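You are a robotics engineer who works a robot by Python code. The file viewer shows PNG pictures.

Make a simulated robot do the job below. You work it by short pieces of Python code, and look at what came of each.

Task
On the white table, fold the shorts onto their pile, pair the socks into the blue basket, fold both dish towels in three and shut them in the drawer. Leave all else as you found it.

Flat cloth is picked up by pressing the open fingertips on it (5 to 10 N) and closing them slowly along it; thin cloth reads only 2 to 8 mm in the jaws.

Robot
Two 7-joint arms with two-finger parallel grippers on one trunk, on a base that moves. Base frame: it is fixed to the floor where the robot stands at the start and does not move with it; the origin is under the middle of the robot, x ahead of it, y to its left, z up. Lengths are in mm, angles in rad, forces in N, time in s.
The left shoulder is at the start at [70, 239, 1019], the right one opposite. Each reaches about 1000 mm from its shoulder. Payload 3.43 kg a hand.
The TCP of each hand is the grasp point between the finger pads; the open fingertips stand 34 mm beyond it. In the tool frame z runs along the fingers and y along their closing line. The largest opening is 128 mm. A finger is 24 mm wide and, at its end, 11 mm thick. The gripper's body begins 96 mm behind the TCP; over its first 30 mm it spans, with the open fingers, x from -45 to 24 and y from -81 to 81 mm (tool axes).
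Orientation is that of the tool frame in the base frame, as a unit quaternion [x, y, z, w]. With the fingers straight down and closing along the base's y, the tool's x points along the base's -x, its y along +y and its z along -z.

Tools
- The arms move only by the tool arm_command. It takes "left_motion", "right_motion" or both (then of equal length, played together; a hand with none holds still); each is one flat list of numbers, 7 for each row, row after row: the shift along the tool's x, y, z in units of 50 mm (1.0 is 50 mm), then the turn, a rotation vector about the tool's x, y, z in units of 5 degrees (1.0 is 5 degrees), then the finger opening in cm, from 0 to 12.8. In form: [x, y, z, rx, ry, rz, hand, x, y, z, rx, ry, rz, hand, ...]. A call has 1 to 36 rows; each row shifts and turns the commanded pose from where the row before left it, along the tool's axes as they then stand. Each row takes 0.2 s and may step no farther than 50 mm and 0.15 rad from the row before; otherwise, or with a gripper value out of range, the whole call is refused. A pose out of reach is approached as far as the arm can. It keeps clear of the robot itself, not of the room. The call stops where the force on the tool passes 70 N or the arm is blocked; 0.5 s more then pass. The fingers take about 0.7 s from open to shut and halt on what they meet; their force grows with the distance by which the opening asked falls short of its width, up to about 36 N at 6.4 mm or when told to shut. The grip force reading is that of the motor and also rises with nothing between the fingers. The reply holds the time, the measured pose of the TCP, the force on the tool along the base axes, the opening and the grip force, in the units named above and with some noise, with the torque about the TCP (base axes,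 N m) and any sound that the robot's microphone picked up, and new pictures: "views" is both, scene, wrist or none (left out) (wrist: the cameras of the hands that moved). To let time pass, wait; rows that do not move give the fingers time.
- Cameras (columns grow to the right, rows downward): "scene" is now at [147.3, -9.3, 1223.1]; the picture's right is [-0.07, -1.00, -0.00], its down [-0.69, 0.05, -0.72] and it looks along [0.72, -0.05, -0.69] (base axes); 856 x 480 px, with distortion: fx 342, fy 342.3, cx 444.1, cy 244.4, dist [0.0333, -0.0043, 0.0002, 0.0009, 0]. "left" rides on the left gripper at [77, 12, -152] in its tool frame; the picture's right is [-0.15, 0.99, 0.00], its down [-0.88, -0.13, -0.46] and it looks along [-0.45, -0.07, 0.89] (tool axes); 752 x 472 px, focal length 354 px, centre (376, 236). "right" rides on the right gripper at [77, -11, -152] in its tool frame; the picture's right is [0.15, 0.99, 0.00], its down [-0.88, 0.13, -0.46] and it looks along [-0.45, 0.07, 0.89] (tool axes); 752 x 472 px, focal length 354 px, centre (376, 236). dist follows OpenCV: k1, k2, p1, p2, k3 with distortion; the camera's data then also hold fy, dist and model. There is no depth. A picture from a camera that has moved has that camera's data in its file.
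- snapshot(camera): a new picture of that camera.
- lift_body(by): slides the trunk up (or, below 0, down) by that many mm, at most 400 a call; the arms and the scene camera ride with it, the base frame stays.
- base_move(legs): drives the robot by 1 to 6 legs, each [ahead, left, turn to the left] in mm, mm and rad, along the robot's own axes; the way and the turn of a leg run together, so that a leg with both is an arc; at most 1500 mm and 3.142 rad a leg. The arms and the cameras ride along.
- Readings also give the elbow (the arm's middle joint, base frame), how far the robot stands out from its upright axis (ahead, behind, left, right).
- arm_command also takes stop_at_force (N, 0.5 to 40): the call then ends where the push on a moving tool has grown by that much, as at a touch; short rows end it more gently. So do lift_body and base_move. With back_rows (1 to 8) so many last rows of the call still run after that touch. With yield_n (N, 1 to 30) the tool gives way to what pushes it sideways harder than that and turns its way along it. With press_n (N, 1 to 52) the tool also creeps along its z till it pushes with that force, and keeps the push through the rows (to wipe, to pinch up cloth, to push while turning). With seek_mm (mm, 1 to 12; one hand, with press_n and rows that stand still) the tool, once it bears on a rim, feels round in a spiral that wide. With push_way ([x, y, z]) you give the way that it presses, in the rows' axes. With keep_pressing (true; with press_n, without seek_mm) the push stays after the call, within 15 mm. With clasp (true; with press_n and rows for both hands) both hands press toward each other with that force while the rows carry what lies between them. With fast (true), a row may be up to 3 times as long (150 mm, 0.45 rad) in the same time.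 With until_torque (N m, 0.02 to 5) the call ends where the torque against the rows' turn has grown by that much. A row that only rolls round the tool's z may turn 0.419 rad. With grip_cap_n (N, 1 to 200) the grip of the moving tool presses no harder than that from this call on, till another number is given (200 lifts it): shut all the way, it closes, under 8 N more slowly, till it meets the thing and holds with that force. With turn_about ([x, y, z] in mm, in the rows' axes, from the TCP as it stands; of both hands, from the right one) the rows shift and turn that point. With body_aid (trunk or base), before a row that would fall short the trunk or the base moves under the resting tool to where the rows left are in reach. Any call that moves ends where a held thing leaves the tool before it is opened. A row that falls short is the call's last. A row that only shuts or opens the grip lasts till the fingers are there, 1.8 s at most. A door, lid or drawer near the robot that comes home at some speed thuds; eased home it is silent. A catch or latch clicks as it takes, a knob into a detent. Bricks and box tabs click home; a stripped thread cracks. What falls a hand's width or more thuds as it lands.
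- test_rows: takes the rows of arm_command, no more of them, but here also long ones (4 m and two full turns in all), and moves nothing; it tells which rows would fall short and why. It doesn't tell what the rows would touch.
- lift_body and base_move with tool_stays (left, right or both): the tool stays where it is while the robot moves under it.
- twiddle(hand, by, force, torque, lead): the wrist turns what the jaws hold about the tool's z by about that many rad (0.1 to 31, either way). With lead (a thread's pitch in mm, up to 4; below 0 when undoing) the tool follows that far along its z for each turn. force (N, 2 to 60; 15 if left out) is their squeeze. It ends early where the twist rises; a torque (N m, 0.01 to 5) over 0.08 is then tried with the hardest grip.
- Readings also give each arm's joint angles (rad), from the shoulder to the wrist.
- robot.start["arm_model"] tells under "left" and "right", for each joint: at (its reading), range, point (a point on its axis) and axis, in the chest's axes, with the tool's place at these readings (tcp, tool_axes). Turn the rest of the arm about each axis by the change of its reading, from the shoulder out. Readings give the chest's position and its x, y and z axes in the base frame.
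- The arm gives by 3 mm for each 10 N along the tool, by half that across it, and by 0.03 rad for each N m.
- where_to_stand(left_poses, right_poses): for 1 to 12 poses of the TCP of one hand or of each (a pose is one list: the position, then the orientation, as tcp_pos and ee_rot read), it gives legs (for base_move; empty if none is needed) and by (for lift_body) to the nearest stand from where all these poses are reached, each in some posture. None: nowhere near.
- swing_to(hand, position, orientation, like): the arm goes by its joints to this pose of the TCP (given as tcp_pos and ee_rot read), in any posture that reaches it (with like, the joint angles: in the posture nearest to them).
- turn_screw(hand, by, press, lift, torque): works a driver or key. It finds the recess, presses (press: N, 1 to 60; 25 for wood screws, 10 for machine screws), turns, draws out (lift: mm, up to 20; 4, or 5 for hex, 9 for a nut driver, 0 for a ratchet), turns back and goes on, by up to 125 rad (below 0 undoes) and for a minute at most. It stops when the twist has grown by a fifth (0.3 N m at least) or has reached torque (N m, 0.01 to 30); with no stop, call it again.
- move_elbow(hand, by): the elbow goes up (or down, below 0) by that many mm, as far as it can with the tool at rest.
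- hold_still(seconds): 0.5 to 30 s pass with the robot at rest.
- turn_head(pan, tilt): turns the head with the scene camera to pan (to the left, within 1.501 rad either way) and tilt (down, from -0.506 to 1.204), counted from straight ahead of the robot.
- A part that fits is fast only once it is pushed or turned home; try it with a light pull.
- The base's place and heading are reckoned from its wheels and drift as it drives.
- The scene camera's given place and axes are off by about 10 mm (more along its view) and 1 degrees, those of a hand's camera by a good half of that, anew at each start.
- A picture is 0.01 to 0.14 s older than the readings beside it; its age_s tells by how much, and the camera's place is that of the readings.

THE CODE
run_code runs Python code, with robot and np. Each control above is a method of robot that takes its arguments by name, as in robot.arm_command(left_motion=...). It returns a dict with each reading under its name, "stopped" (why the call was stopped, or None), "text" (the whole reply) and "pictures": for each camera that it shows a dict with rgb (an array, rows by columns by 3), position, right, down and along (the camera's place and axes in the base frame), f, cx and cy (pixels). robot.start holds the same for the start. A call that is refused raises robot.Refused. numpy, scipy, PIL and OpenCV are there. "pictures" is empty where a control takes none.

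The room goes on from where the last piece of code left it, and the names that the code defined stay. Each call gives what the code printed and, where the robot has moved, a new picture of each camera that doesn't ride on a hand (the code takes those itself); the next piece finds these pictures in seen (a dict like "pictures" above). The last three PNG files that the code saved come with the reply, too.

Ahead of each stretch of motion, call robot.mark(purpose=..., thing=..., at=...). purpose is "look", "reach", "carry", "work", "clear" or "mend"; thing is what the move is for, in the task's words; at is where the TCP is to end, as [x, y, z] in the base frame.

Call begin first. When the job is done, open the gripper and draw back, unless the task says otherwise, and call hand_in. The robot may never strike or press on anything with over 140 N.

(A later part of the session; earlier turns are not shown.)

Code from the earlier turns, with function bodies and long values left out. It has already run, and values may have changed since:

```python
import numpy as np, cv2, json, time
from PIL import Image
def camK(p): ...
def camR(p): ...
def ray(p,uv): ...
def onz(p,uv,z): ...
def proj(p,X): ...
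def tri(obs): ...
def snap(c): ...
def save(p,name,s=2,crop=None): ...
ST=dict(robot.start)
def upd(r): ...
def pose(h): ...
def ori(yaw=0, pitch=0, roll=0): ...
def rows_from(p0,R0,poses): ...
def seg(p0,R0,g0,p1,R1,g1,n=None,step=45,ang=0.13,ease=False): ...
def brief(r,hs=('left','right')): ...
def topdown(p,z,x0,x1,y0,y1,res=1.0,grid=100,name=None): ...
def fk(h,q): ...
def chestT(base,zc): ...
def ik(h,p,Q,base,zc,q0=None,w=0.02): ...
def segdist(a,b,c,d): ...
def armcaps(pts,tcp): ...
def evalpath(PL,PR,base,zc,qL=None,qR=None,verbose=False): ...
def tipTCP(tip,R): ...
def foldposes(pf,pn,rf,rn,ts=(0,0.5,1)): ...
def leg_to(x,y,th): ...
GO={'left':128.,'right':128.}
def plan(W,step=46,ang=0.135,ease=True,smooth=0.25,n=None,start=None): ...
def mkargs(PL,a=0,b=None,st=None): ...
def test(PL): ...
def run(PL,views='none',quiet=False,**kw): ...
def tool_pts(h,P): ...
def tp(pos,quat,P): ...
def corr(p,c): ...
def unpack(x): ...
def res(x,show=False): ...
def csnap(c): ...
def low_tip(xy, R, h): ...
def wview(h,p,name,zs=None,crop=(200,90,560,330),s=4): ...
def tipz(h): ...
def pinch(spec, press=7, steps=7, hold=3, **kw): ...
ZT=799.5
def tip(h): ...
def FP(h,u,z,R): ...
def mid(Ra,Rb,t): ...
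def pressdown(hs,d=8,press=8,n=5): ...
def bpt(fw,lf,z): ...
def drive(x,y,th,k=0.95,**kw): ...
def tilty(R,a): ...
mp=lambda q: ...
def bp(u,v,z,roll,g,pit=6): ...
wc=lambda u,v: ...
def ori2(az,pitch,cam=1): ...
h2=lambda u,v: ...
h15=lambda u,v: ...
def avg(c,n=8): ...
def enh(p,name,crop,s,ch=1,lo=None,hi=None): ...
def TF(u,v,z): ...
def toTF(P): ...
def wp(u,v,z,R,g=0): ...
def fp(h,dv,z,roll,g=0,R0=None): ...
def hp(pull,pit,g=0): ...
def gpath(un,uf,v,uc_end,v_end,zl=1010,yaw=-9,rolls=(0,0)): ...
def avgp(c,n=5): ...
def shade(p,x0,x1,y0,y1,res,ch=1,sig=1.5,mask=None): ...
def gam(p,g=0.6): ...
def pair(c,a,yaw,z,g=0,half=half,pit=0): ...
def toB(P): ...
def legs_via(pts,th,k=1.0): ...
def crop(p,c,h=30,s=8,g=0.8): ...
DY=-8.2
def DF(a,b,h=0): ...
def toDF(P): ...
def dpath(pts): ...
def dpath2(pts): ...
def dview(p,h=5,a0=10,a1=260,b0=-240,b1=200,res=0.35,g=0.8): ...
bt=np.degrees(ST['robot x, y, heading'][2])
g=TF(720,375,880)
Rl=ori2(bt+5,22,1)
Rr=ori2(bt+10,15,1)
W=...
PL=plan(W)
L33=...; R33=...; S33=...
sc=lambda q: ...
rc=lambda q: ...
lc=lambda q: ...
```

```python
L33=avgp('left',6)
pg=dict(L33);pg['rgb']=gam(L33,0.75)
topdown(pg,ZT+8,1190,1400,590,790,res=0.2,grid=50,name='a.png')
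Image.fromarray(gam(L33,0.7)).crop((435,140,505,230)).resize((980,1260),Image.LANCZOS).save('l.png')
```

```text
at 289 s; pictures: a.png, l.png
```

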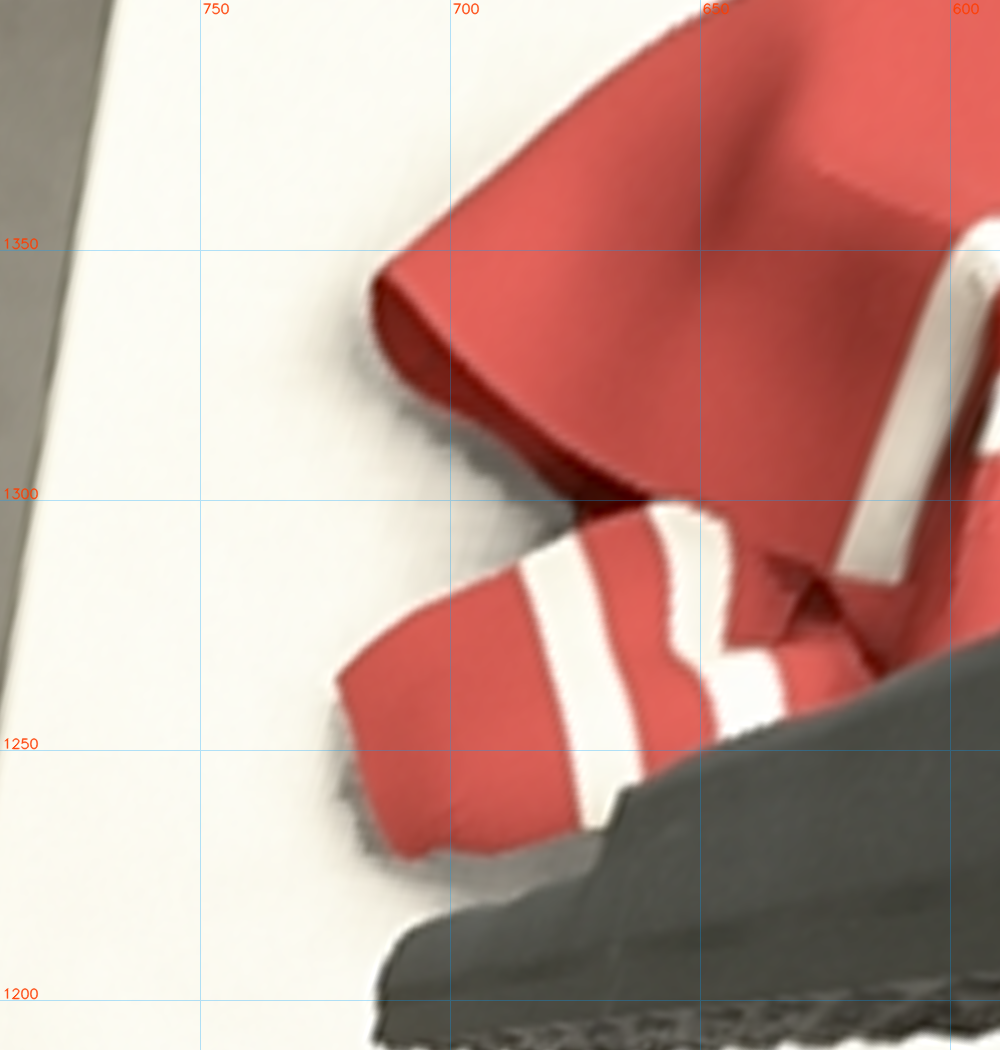

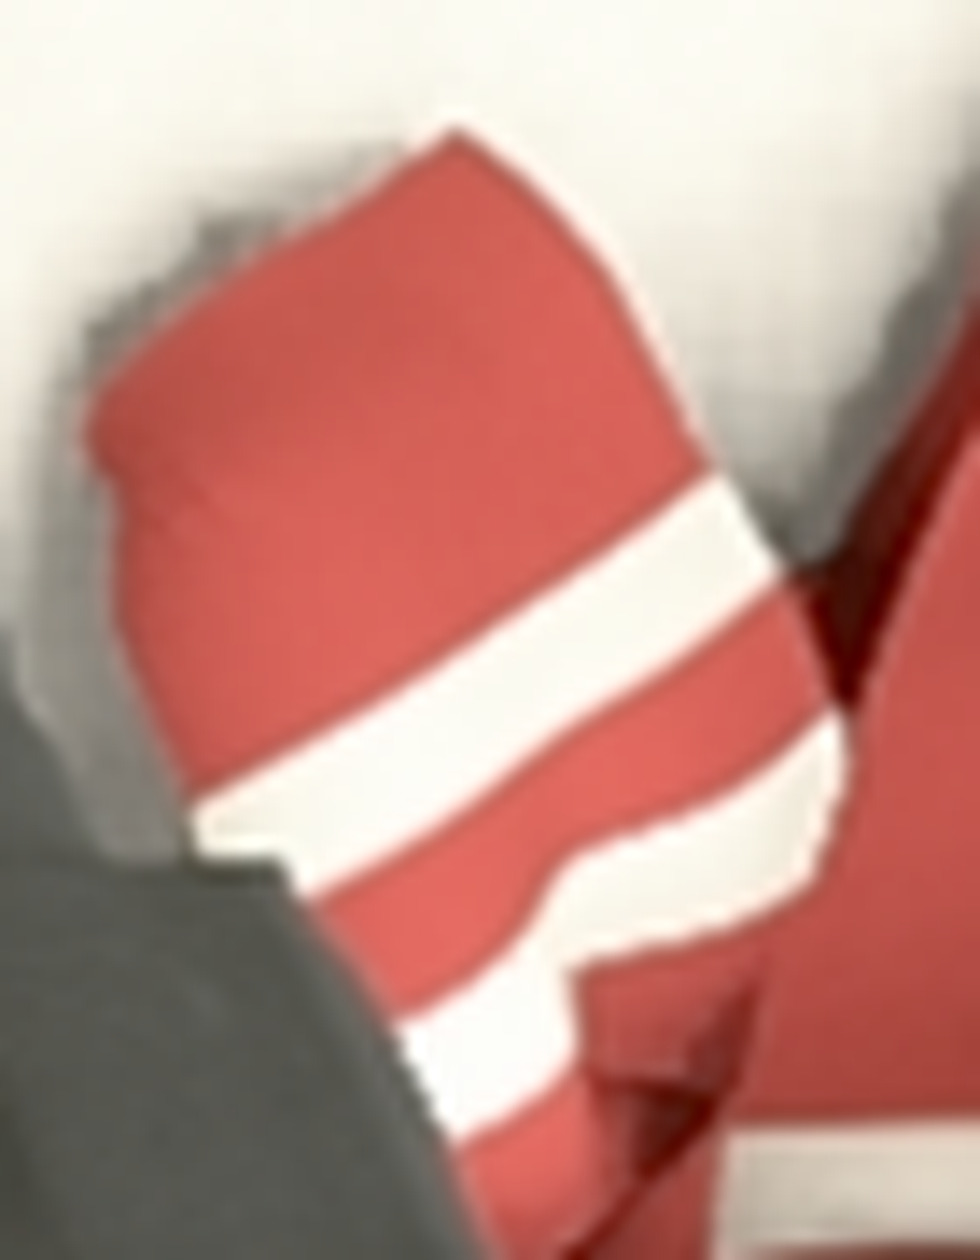

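```python
R33=avgp('right',6)
pg=dict(R33);pg['rgb']=gam(R33,1.0)
a=topdown(pg,ZT+2,1280,1420,400,540,res=0.2,grid=25)
pg=dict(S33);pg['rgb']=gam(S33,0.8)
b=topdown(pg,ZT+2,1280,1420,400,540,res=0.2,grid=25)
Image.fromarray(np.hstack([a,b])).save('a.png')
base=ST['robot x, y, heading']
for zc in (1372,1270,1170,1100):
    out=[]
    for yaw,pit,rol in [(-8,25,0),(-8,40,0),(20,30,0),(35,30,0),(35,45,0),(60,40,0)]:
        R=ori(yaw,pit,rol);q,e,an,pts=ik('right',tipTCP([1352,460,803],R),R,base,zc)
        out.append((yaw,pit,round(e),round(an)))
    print(zc,out)
```

```text
1372 [(-8, 25, 26, 3), (-8, 40, 1, 0), (20, 30, 20, 3), (35, 30, 40, 8), (35, 45, 7, 1), (60, 40, 45, 7)]
1270 [(-8, 25, 0, 0), (-8, 40, 0, 0), (20, 30, 0, 0), (35, 30, 24, 6), (35, 45, 1, 0), (60, 40, 20, 7)]
1170 [(-8, 25, 0, 0), (-8, 40, 0, 0), (20, 30, 0, 0), (35, 30, 18, 5), (35, 45, 5, 1), (60, 40, 13, 8)]
1100 [(-8, 25, 0, 0), (-8, 40, 0, 0), (20, 30, 0, 0), (35, 30, 17, 5), (35, 45, 3, 1), (60, 40, 12, 9)]
at 289 s; pictures: a.png
```

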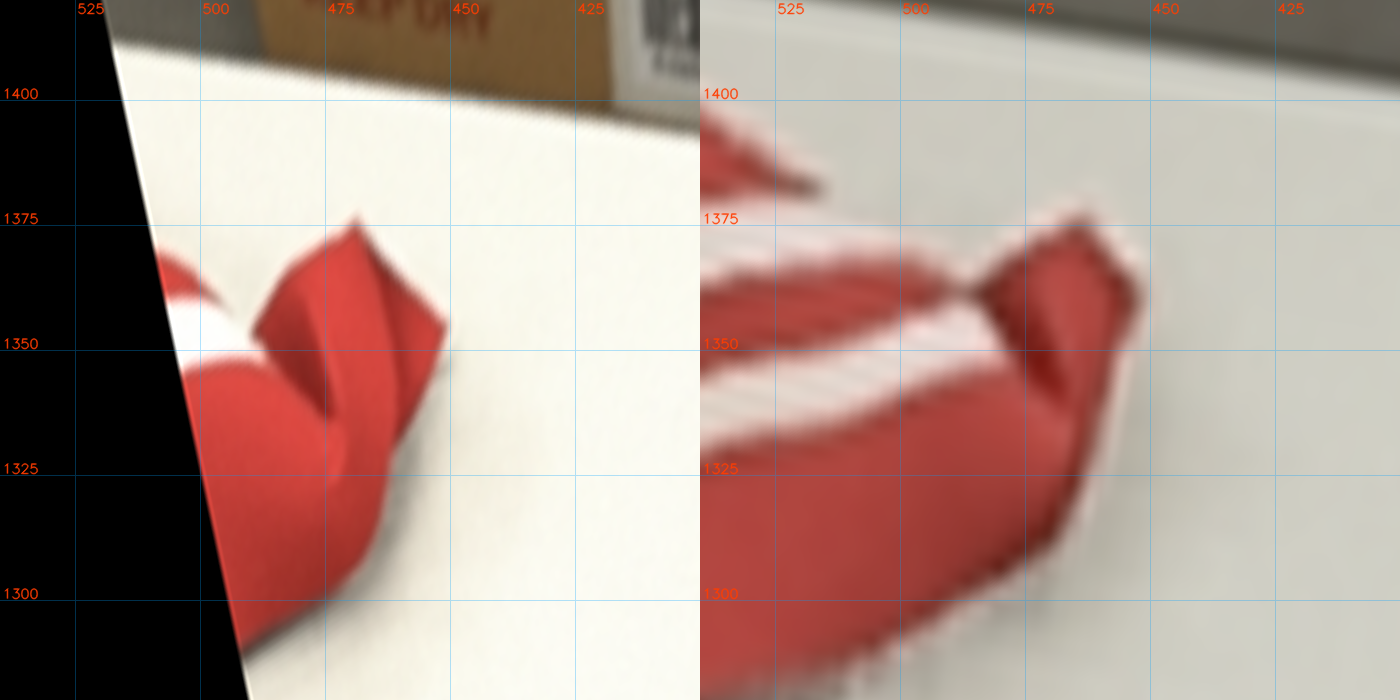

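```python
robot.mark(purpose='reach',thing='red dish towel',at=[1338.,468.,840.])
r=upd(robot.lift_body(by=-90));print(ST['chest position'],tip('left'),tip('right'))
Rr=ori(-4,27)
W={'right':[(tipTCP([1200,390,900],ori(-45,18)),ori(-45,18),36),(tipTCP([1335,466,862],Rr),Rr,32)]}
PL=plan(W)
if test(PL):
    run(PL)
    R34=avgp('right',4);S34=csnap('scene')
    save(gam(R34,1),'r.png',1.6)
    save(gam(R34,1),'a.png',6,(280,110,480,280))
```

```text
[496.7, 581.2, 1282.4] [1095.72263502  771.27964526  880.6807745 ] [1019.96221161  316.12174903  881.27604483]
test(13 rows): every row is in reach
t 293.8 stopped: None
  right [1319.1, 467.6, 890.6] zdir [ 0.45 -0.03 -0.89] ydir [ 0.07  1.   -0.  ] F [0.0, 1.4, 1.0] open 31.1 gf 0.1 elb [942.0, 283.0, 1189.0]
at 294 s; pictures: scene, r.png, a.png
```

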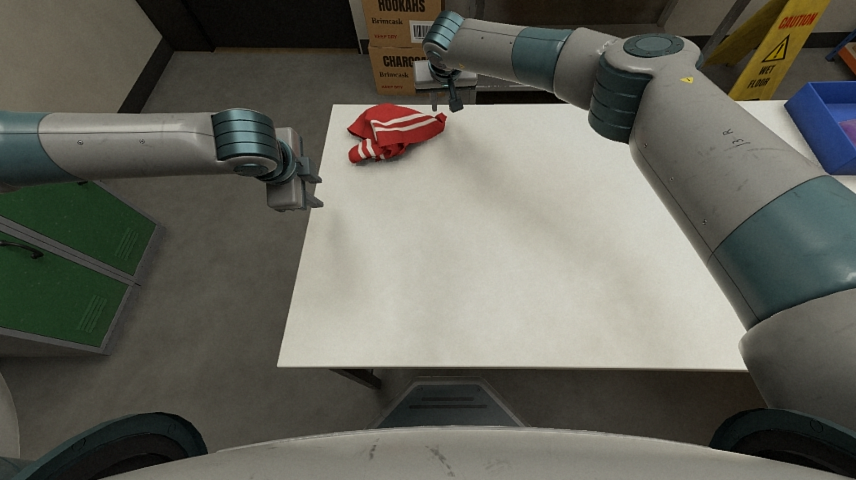

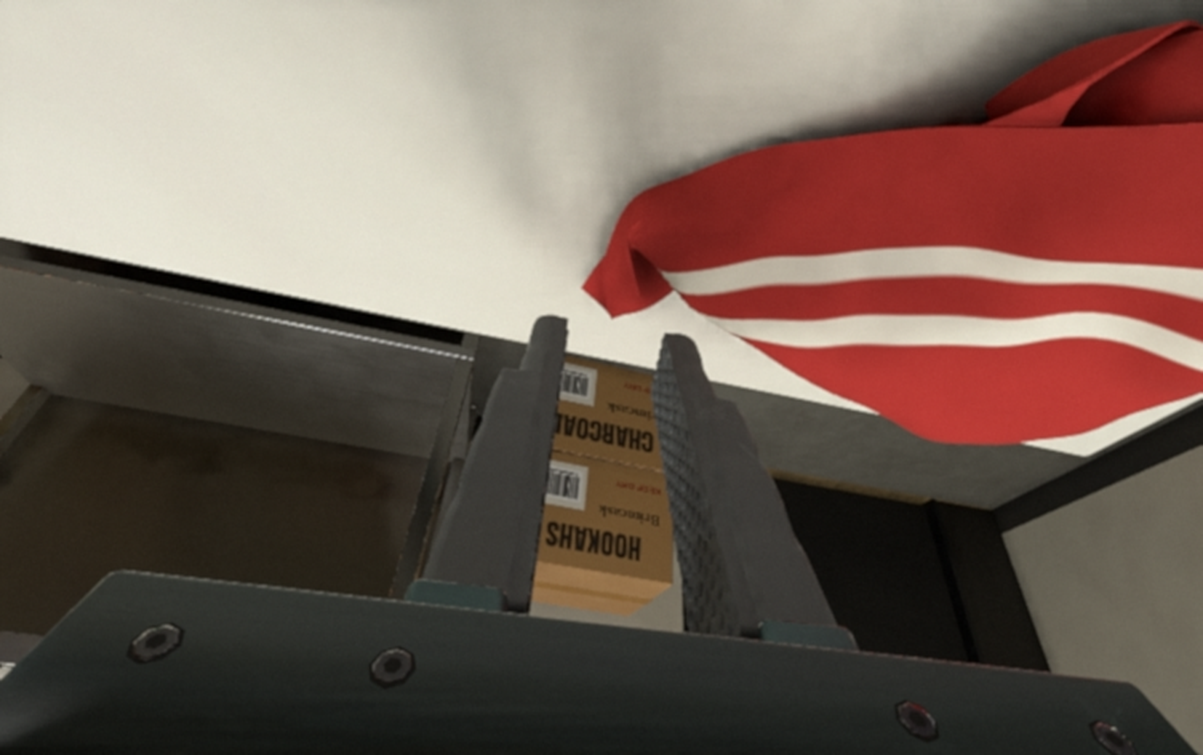

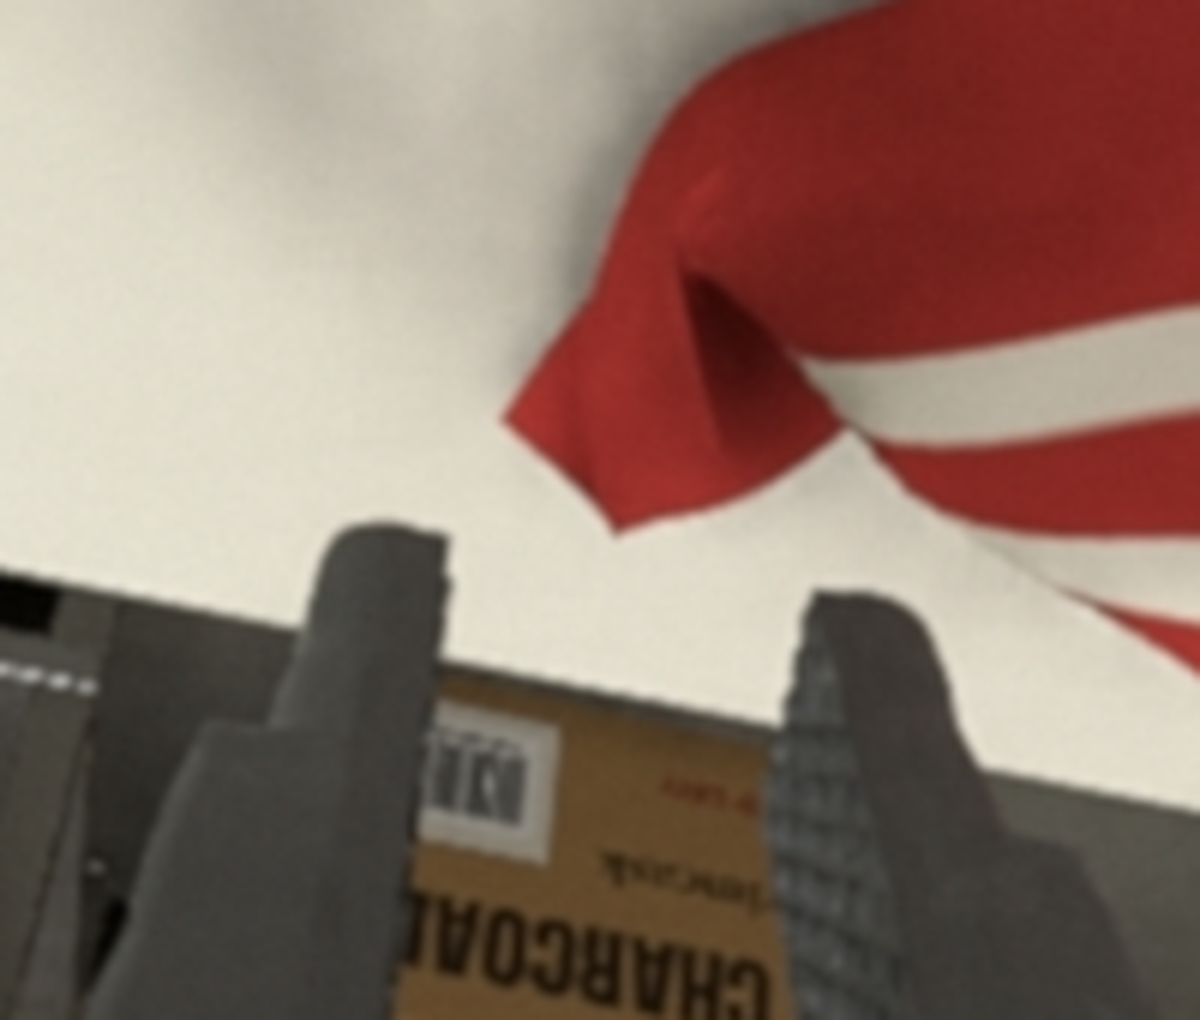

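```python
r2=lambda q:np.array(q)/6+[280,110]-0.5
for nm,a,b in [('tip',(502,418),(402,608)),('ridge end',(617,535),(632,458)),('crease',(682,265),(392,325)),('left foot',(845,428),(592,180)),('edge',(592,297),(285,450))]:
    X,e=tri([(R34,r2(a)),(R33,rc(b))]);print(nm,X,e, onz(R34,r2(a),801).round(1))
print(tip('right'))
```

```text
tip [1368.3  451.5  792.2] [1.5 1.5] [1361.4  451.2  801. ]
ridge end [1369.2  466.8  808.7] [1.5 1.5] [1379.5  466.3  801. ]
crease [1324.4  470.2  813.2] [1.3 1.3] [1335.8  469.7  801. ]
left foot [1370.3  493.7  787.2] [0.5 0.5] [1357.3  491.1  801. ]
edge [1352.   462.4  785.2] [3.3 3.3] [1341.6  460.4  801. ]
[1334.42152174  466.56608569  860.26549831]
at 294 s; pictures: none, as the robot has not moved
```

```python
Rr=ori(-4,27)
p=low_tip([1351,467],Rr,3.5)
robot.mark(purpose='reach',thing='red dish towel',at=[float(x) for x in p])
PL=plan({'right':[(p+[0,0,18],Rr,31),(p,Rr,31)]},step=18)
if test(PL):
    run(PL)
    R35=csnap('right')
    r=upd(robot.arm_command(right_motion=[0,0,0,0,0,0,0.0],views='none'));GO['right']=0;brief(r,['right'])
    R36=csnap('right')
    Image.fromarray(np.hstack([np.array(Image.fromarray(q['rgb']).crop((300,130,480,280)).resize((720,600),Image.LANCZOS)) for q in (R35,R36)])).save('a.png')
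```

```text
test(5 rows): every row is in reach
t 295.2 stopped: None
  right [1337.0, 467.8, 838.2] zdir [ 0.45 -0.03 -0.89] ydir [ 0.07  1.   -0.  ] F [-0.1, 1.0, 2.5] open 31.1 gf 0.0 elb [936.0, 335.0, 1155.0]
t 300.9 stopped: None
  right [1336.6, 468.7, 838.5] zdir [ 0.45 -0.04 -0.89] ydir [ 0.07  1.   -0.  ] F [0.0, 1.1, 1.6] open 2.6 gf 7.3 elb [936.0, 334.0, 1156.0]
at 301 s; pictures: scene, a.png
```

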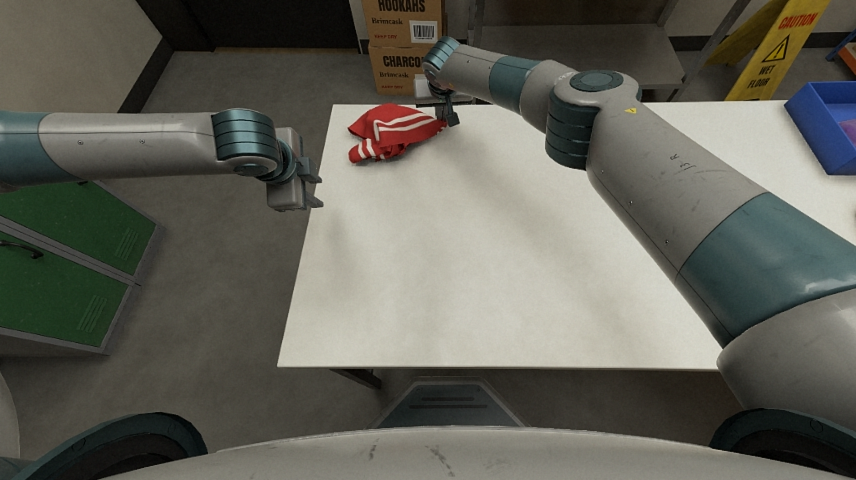

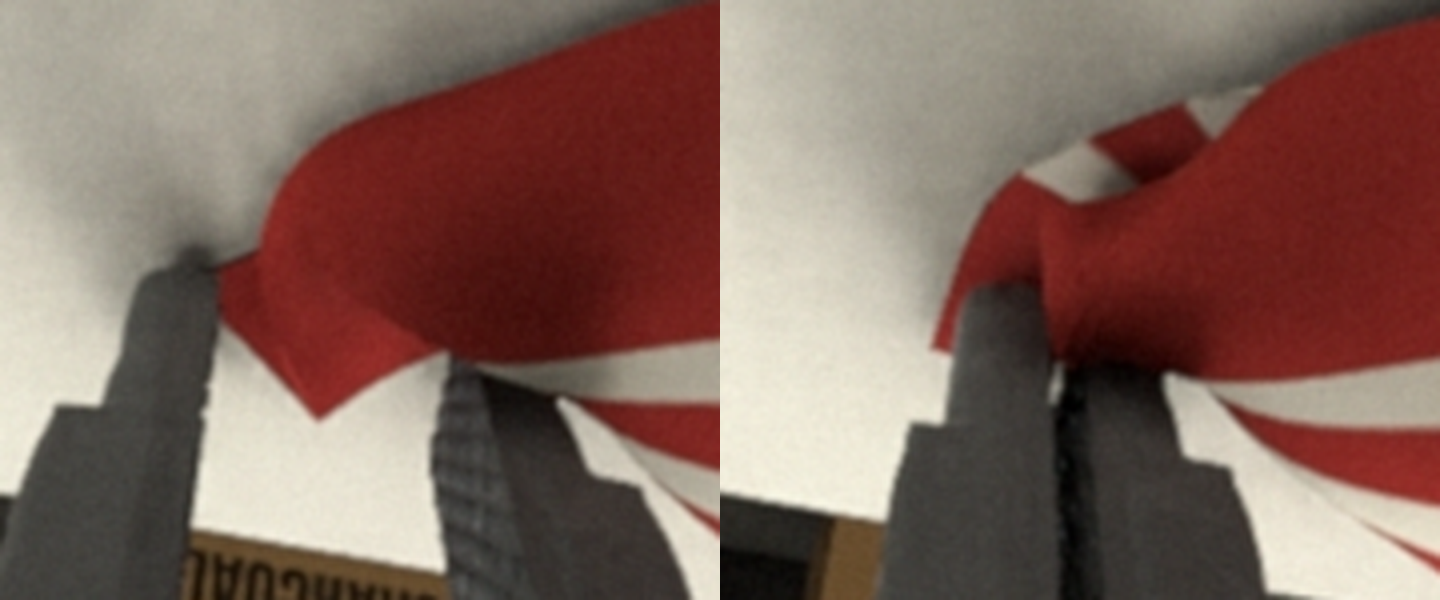

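```python
bt=np.degrees(ST['robot x, y, heading'][2])
p,R=pose('right')
R1=ori(-4,30);R2=ori(-6,40);R3=ori(bt,50)
W={'right':[(p+[-8,5,45],R1,0),(tipTCP(bpt(760,50,1050),R2),R2,0),(tipTCP(bpt(640,0,1290),R3),R3,0),(tipTCP(bpt(580,-50,1400),R3),R3,0)]}
PL=plan(W,step=40)
if test(PL):
    robot.mark(purpose='work',thing='red dish towel',at=[float(x) for x in PL['right'][-1][0]])
    run(PL)
    S37=csnap('scene');L37=csnap('left');R37=csnap('right')
    save(gam(S37,0.8),'s.png',3,(280,0,620,300));save(L37,'l.png',1.5);save(R37,'r.png',1.5)
```

```text
test(18 rows): every row is in reach
t 305.5 stopped: None
  right [1027.1, 444.9, 1422.2] zdir [ 0.76 -0.11 -0.64] ydir [0.15 0.99 0.  ] F [0.0, 1.7, 0.8] open 2.6 gf 7.3 elb [821.0, 137.0, 1523.0]
at 307 s; pictures: scene, s.png, l.png, r.png
```

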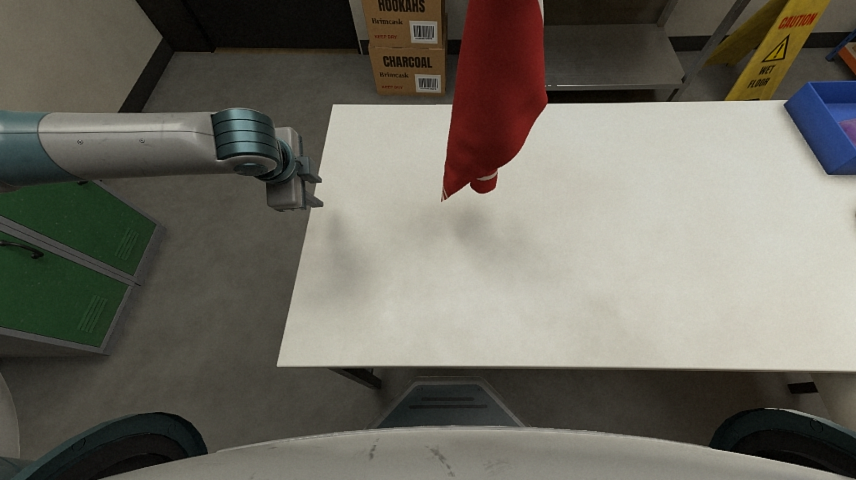

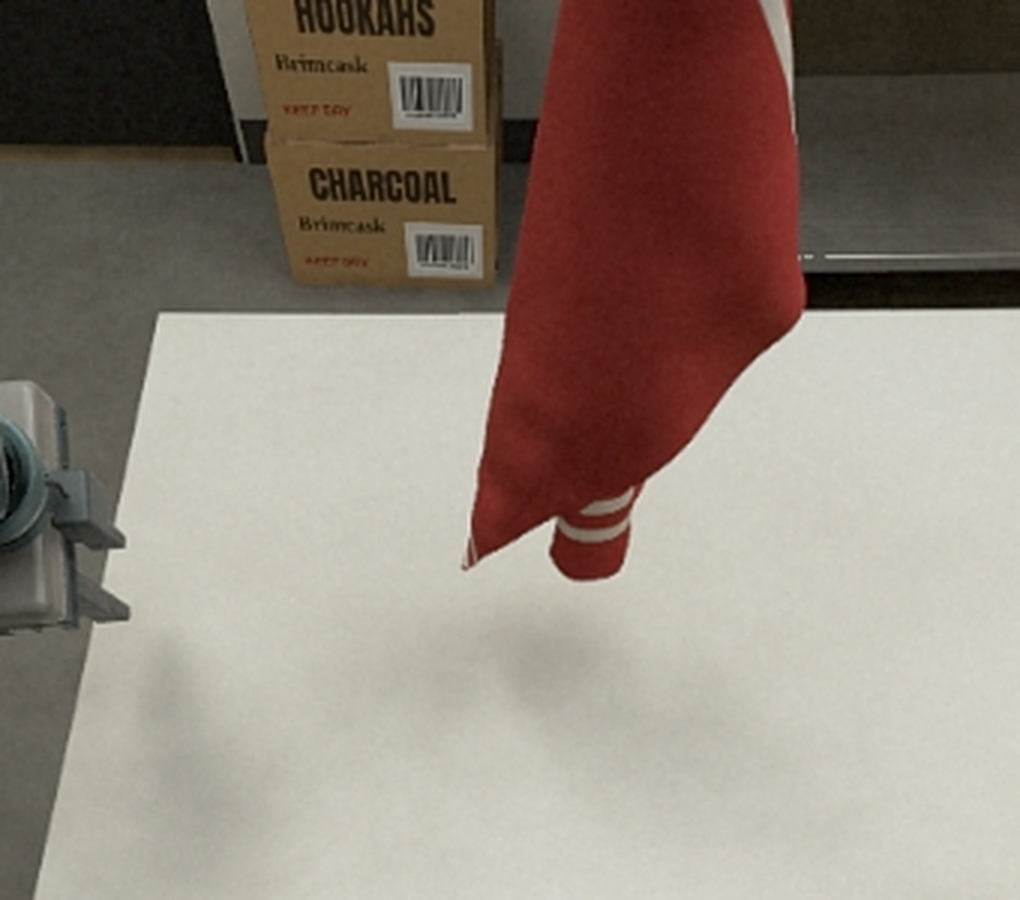

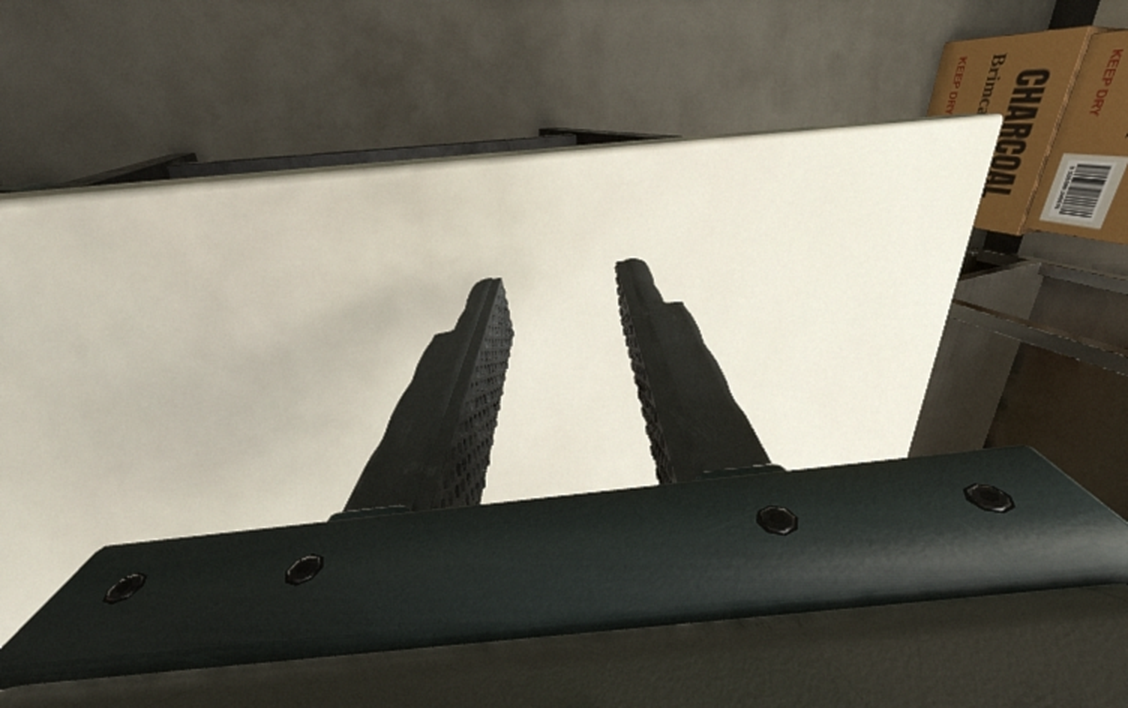

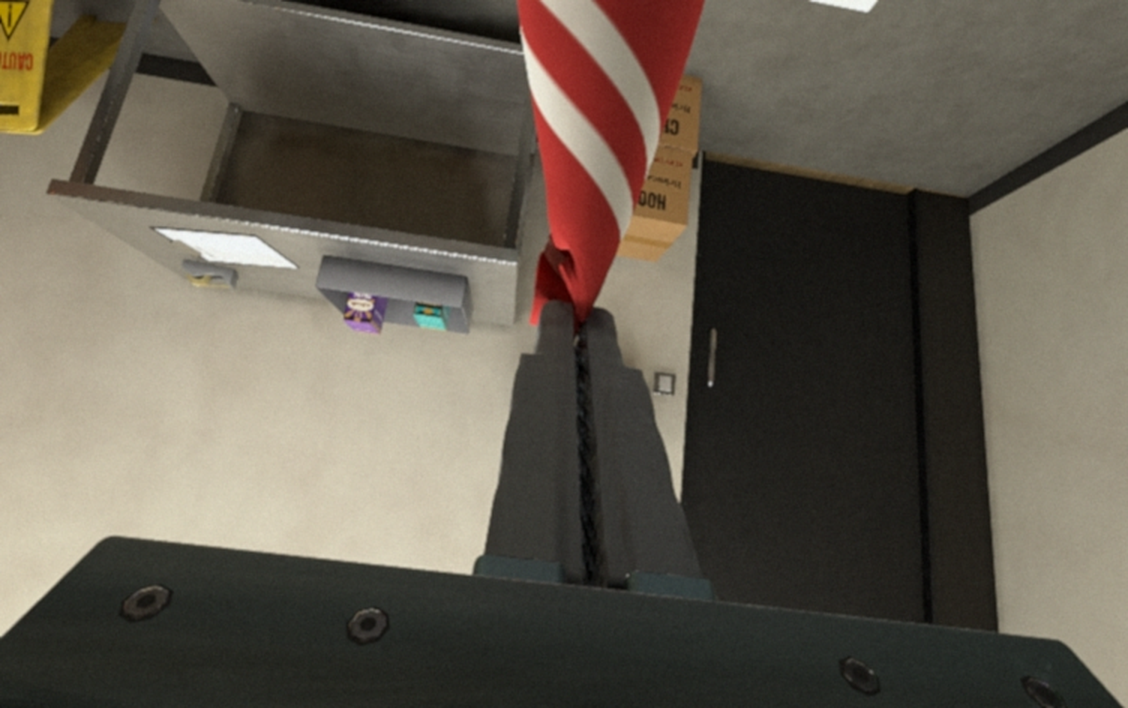

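```python
base=ST['robot x, y, heading'];zc=ST['chest position'][2]
for pos in [(580,-50,1400),(500,-50,1400),(450,50,1400)]:
    for pit in (20,50,75,90):
        out=[];q=None
        for yaw in (20,40,60,80,100,120):
            R=ori(bt+yaw,pit);q,e,an,pts=ik('right',tipTCP(bpt(*pos),R),R,base,zc,q)
            out.append((yaw,round(e),round(an)))
        print(pos,pit,out,q.round(2))
for pit in (0,15):
    out=[];q=None
    for yaw in (0,-45,-90,-135,-180,-225,-270):
        R=ori(bt+yaw,pit);q,e,an,pts=ik('right',tipTCP(bpt(520,-50,1350),R),R,base,zc,q)
        out.append((yaw,round(e),round(an)))
    print(pit,out,q.round(2))
print('left')
for pos in [(560,20,1090),(500,80,1090),(600,-30,1090)]:
    out=[];q=None
    for az in (-45,-70,-90,-110,-130,-150):
        R=ori(bt+az,70);q,e,an,pts=ik('left',tipTCP(bpt(*pos),R),R,base,zc,q)
        out.append((az,round(e),round(an)))
    print(pos,out,q.round(2))
```

```text
(580, -50, 1400) 20 [(20, 0, 0), (40, 0, 0), (60, 0, 0), (80, 41, 9), (100, 94, 19), (120, 149, 29)] [ 1.67  0.28 -0.64  1.81 -1.13  1.97 -2.96]
(580, -50, 1400) 50 [(20, 0, 0), (40, 0, 0), (60, 0, 0), (80, 31, 7), (100, 80, 16), (120, 128, 25)] [ 1.38  0.17 -0.18  1.74 -1.14  1.97 -2.96]
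(580, -50, 1400) 75 [(20, 0, 0), (40, 0, 0), (60, 0, 0), (80, 35, 9), (100, 77, 16), (120, 110, 22)] [ 1.2  -0.01  0.16  1.71 -1.18  1.97 -2.96]
(580, -50, 1400) 90 [(20, 22, 1), (40, 0, 0), (60, 0, 0), (80, 0, 0), (100, 0, 0), (120, 0, 0)] [ 1.92  0.59 -1.91  1.25 -2.82 -1.49 -1.61]
(500, -50, 1400) 20 [(20, 0, 0), (40, 0, 0), (60, 0, 0), (80, 8, 2), (100, 60, 12), (120, 114, 21)] [ 1.68  0.28 -0.61  1.89 -1.02  1.97 -2.96]
(500, -50, 1400) 50 [(20, 0, 0), (40, 0, 0), (60, 0, 0), (80, 0, 0), (100, 45, 9), (120, 92, 17)] [ 1.38  0.16 -0.17  1.84 -1.05  1.97 -2.96]
(500, -50, 1400) 75 [(20, 28, 4), (40, 16, 2), (60, 0, 0), (80, 7, 1), (100, 42, 8), (120, 75, 14)] [ 1.18 -0.03  0.17  1.84 -1.1   1.97 -2.96]
(500, -50, 1400) 90 [(20, 71, 7), (40, 50, 6), (60, 0, 0), (80, 18, 4), (100, 45, 9), (120, 66, 13)] [ 1.09 -0.17  0.35  1.86 -1.14  1.97 -2.96]
(450, 50, 1400) 20 [(20, 0, 0), (40, 0, 0), (60, 0, 0), (80, 0, 0), (100, 27, 5), (120, 80, 15)] [ 1.72  0.09 -0.65  1.83 -1.1   1.97 -2.96]
(450, 50, 1400) 50 [(20, 0, 0), (40, 0, 0), (60, 0, 0), (80, 0, 0), (100, 14, 3), (120, 63, 12)] [ 1.4  -0.02 -0.24  1.86 -1.19  1.97 -2.96]
(450, 50, 1400) 75 [(20, 13, 2), (40, 25, 3), (60, 2, 0), (80, 0, 0), (100, 21, 4), (120, 55, 11)] [ 1.17 -0.2   0.07  1.93 -1.26  1.97 -2.96]
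(450, 50, 1400) 90 [(20, 46, 5), (40, 67, 7), (60, 31, 4), (80, 0, 0), (100, 32, 6), (120, 55, 11)] [ 1.06 -0.35  0.25  1.98 -1.31  1.97 -2.96]
0 [(0, 0, 0), (-45, 0, 0), (-90, 0, 0), (-135, 0, 0), (-180, 0, 0), (-225, 0, 0), (-270, 0, 0)] [ 2.69  0.15 -2.37  1.55 -0.41  1.37  2.35]
15 [(0, 0, 0), (-45, 0, 0), (-90, 0, 0), (-135, 0, 0), (-180, 0, 0), (-225, 0, 0), (-270, 0, 0)] [ 2.73  0.25 -2.46  1.65 -0.24  1.18  2.2 ]
left
(560, 20, 1090) [(-45, 0, 0), (-70, 0, 0), (-90, 0, 0), (-110, 0, 0), (-130, 0, 0), (-150, 0, 0)] [ 1.38  0.24 -1.45  0.84  2.55 -1.97 -1.79]
(500, 80, 1090) [(-45, 37, 4), (-70, 0, 0), (-90, 0, 0), (-110, 0, 0), (-130, 0, 0), (-150, 0, 0)] [ 1.17  0.43 -1.08  1.25  2.38 -1.97 -1.53]
(600, -30, 1090) [(-45, 0, 0), (-70, 0, 0), (-90, 0, 0), (-110, 0, 0), (-130, 0, 0), (-150, 12, 2)] [ 1.5   0.05 -1.82  0.55  2.82 -1.97 -1.97]
at 307 s; pictures: none, as the robot has not moved
```

```python
Rr=ori(bt+65,50);Rl=ori(bt-95,70)
W={'right':[(tipTCP(bpt(510,-30,1400),Rr),Rr,0)],'left':[(tipTCP(bpt(540,190,1085),Rl),Rl,50)]}
PL=plan(W,step=40,ang=0.12)
print(evalpath([(a,b) for a,b,c in PL['left']],[(a,b) for a,b,c in PL['right']],base,zc))
if test(PL):
    robot.mark(purpose='reach',thing='red dish towel',at=[float(x) for x in bpt(530,60,1090)])
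    run(PL)
    S38=csnap('scene');L38=csnap('left');R38=csnap('right')
    save(gam(S38,0.8),'s.png',3,(280,0,620,300));save(gam(L38,0.8),'l.png',1.6);save(R38,'r.png',1.5)
```

```text
(np.float64(0.0), 428)
test(12 rows): every row is in reach
t 315.0 stopped: None
  right [975.7, 453.4, 1420.0] zdir [ 0.42  0.64 -0.64] ydir [-0.83  0.55  0.  ] F [1.9, 2.4, 0.3] open 2.6 gf 7.4 elb [798.0, 22.0, 1398.0]
  left [1059.6, 718.7, 1096.6] zdir [-0.22 -0.91 -0.34] ydir [ 0.97 -0.23  0.01] F [2.3, 1.1, -1.8] open 49.2 gf 0.0 elb [848.0, 1149.0, 1213.0]
at 317 s; pictures: scene, s.png, l.png, r.png
```

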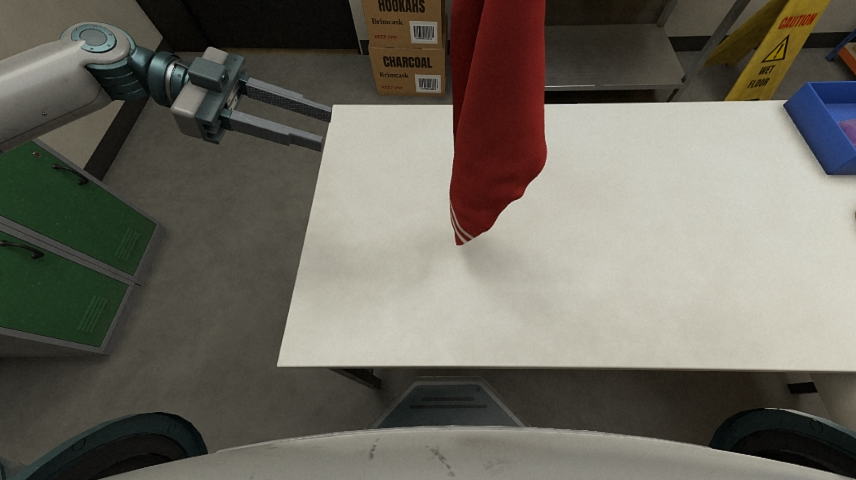

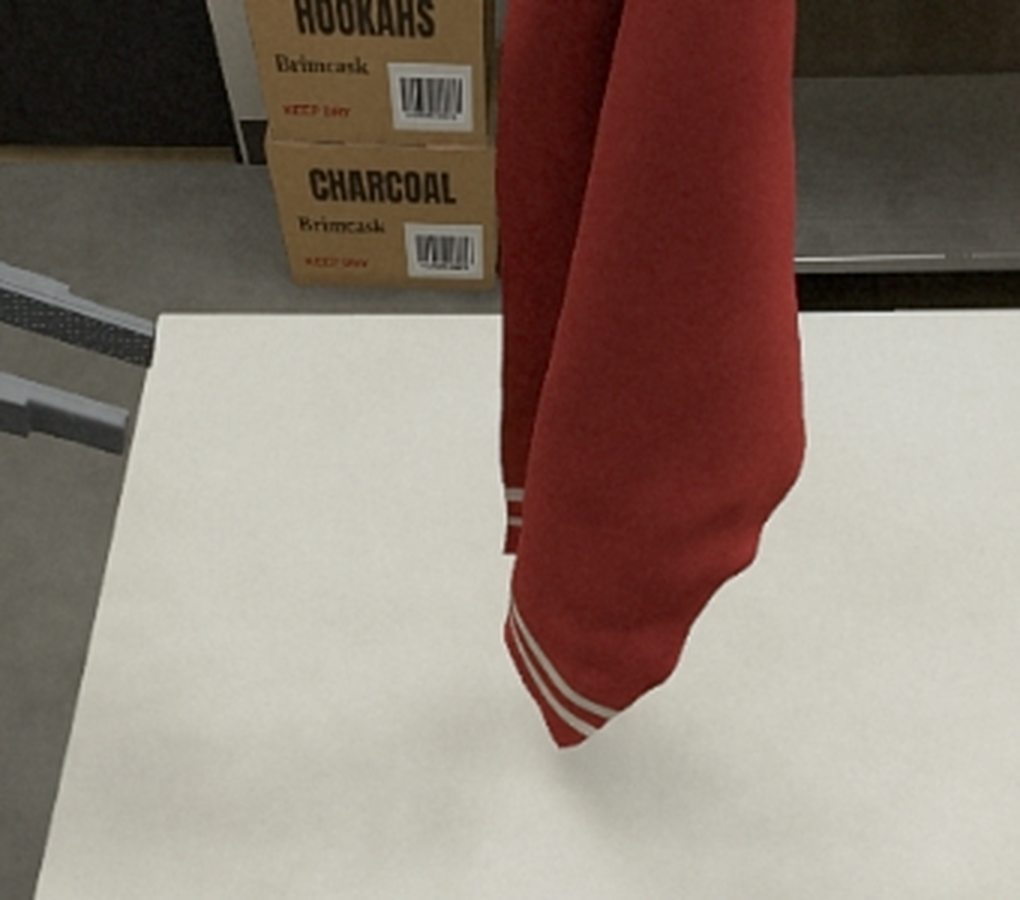

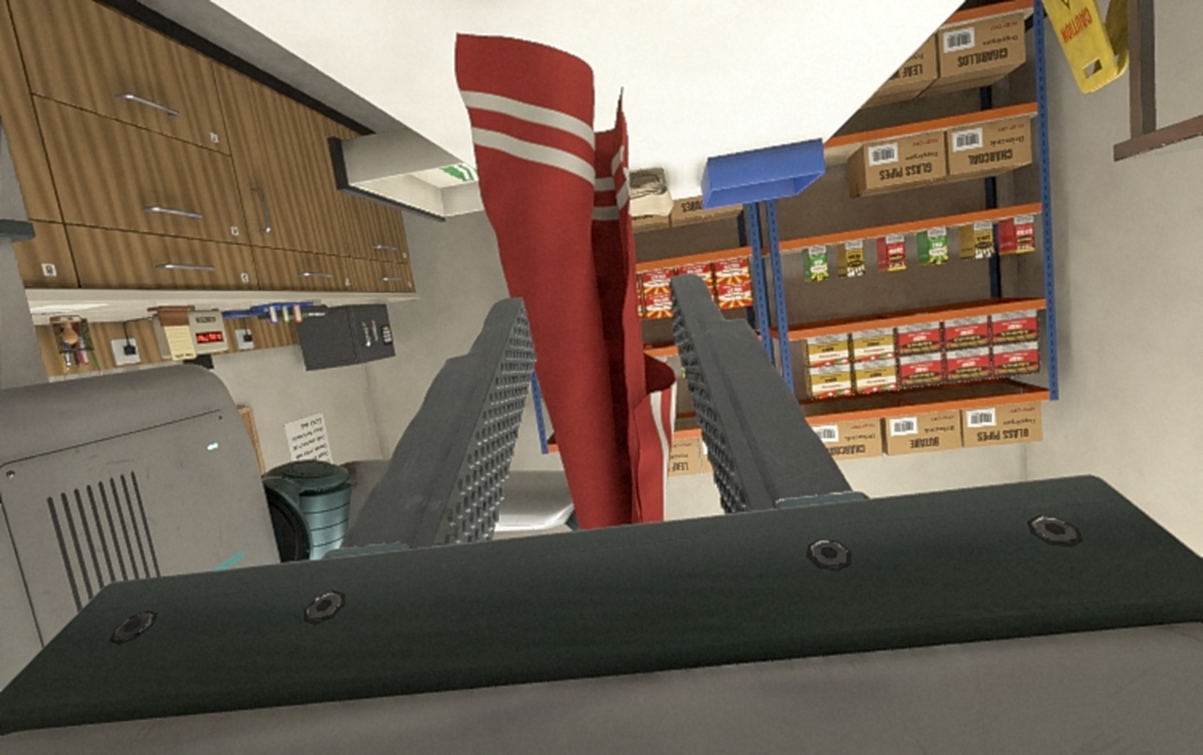

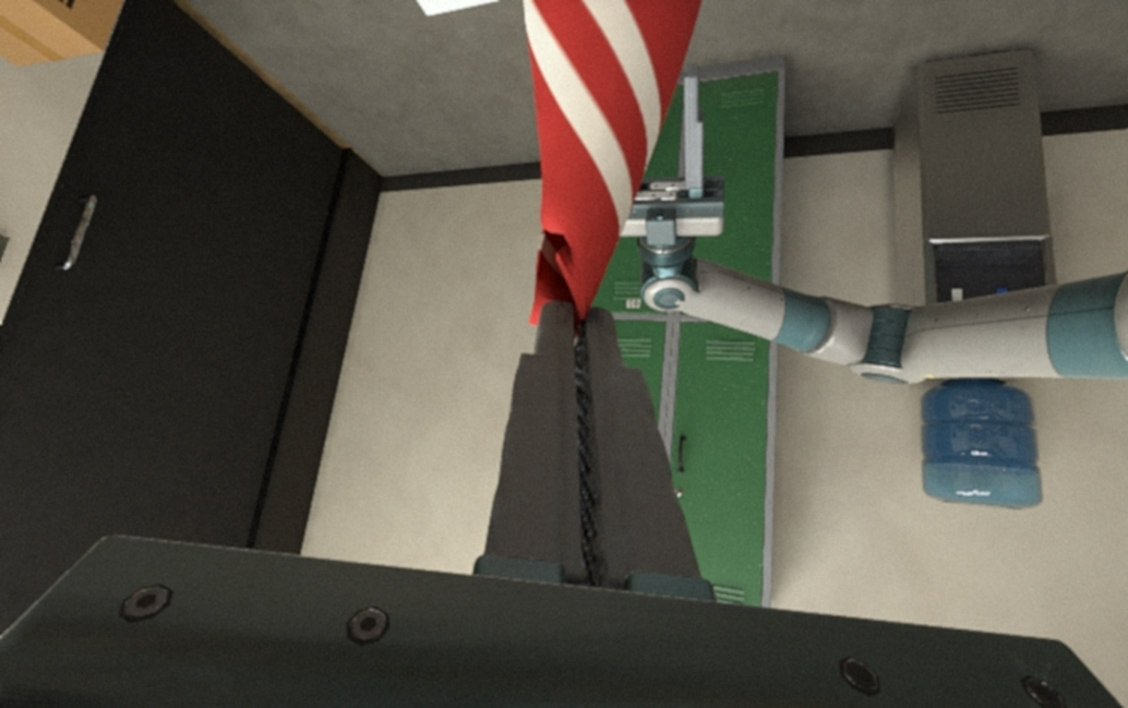

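```python
L38=avgp('left',5)
im=Image.fromarray(gam(L38,0.75)).crop((340,190,460,335)).resize((960,1160),Image.LANCZOS).rotate(180);im.save('l.png')
print(toB(np.array(L38['position'])),toB(tip('left')),toB(tip('right')))
for d in (330,360,390,420):
    print(d,[toB(np.array(L38['position'])+ray(L38,np.array(q)/1.6)[0]*d)[0] for q in [(635,405),(676,380),(645,357),(640,520)]])
```

```text
[[ 567.6  383.7 1078.9]] [[ 540.3  189.5 1084.9]] [[ 510.6  -29.9 1398.2]]
330 [array([ 534.9,   61.2, 1140.6]), array([ 560.1,   57.7, 1129.3]), array([ 544. ,   56.4, 1113.9]), array([ 531. ,   80.1, 1202.9])]
360 [array([ 532. ,   31.8, 1146.2]), array([ 559.4,   28. , 1133.9]), array([ 541.8,   26.7, 1117.1]), array([ 527.7,   52.5, 1214.1])]
390 [array([ 529. ,    2.5, 1151.8]), array([ 558.7,   -1.6, 1138.5]), array([ 539.7,   -3.1, 1120.3]), array([ 524.3,   24.9, 1225.4])]
420 [array([ 526. ,  -26.8, 1157.4]), array([ 558.1,  -31.3, 1143. ]), array([ 537.5,  -32.8, 1123.5]), array([ 521. ,   -2.7, 1236.7])]
at 317 s; pictures: l.png
```

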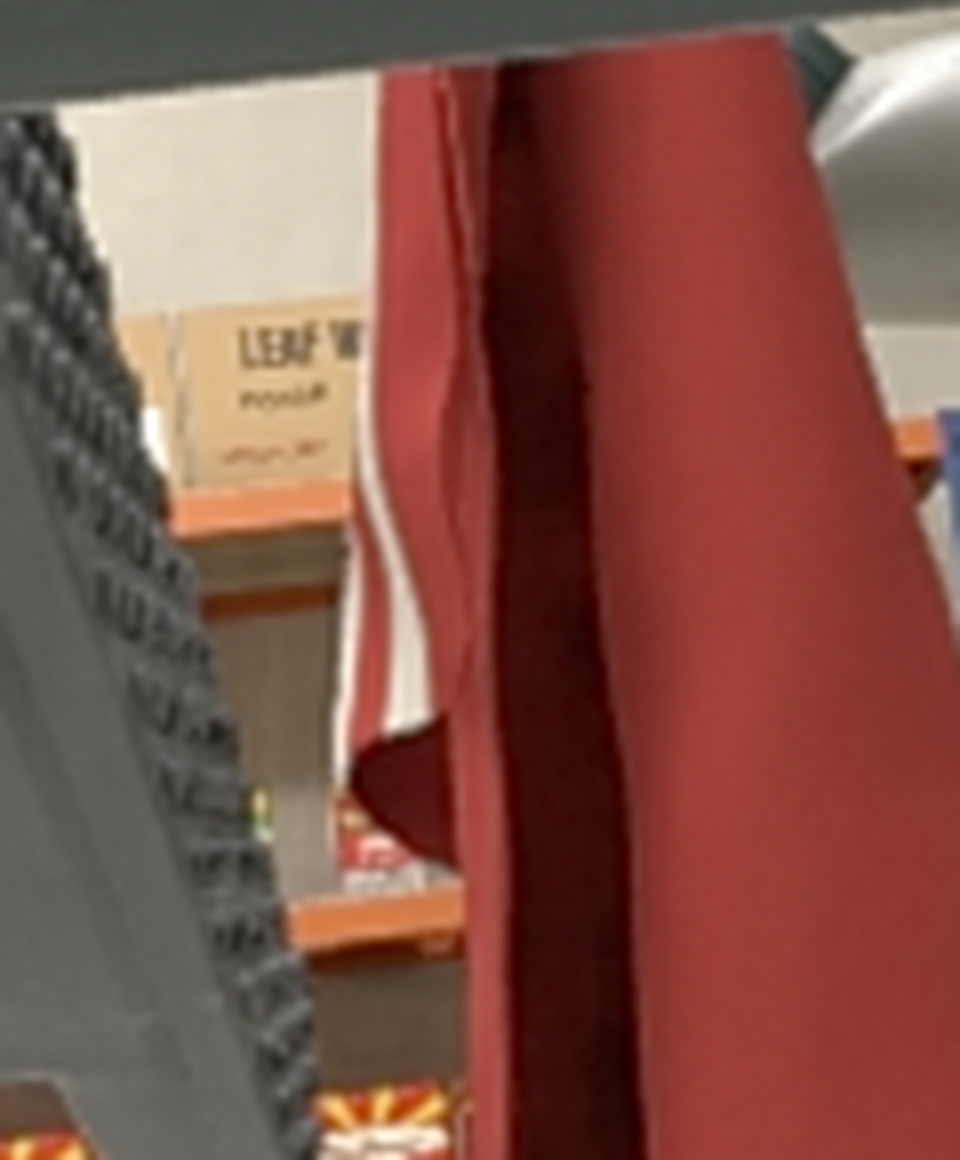

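```python
S38=avgp('scene',4);L38=avgp('left',4)
Image.fromarray(gam(S38,0.7)).crop((420,130,560,260)).resize((1120,1040),Image.LANCZOS).save('s.png')
Image.fromarray(gam(L38,0.7)).crop((270,10,420,170)).resize((1050,1120),Image.LANCZOS).save('l.png')
```

```text
at 317 s; pictures: s.png, l.png
```

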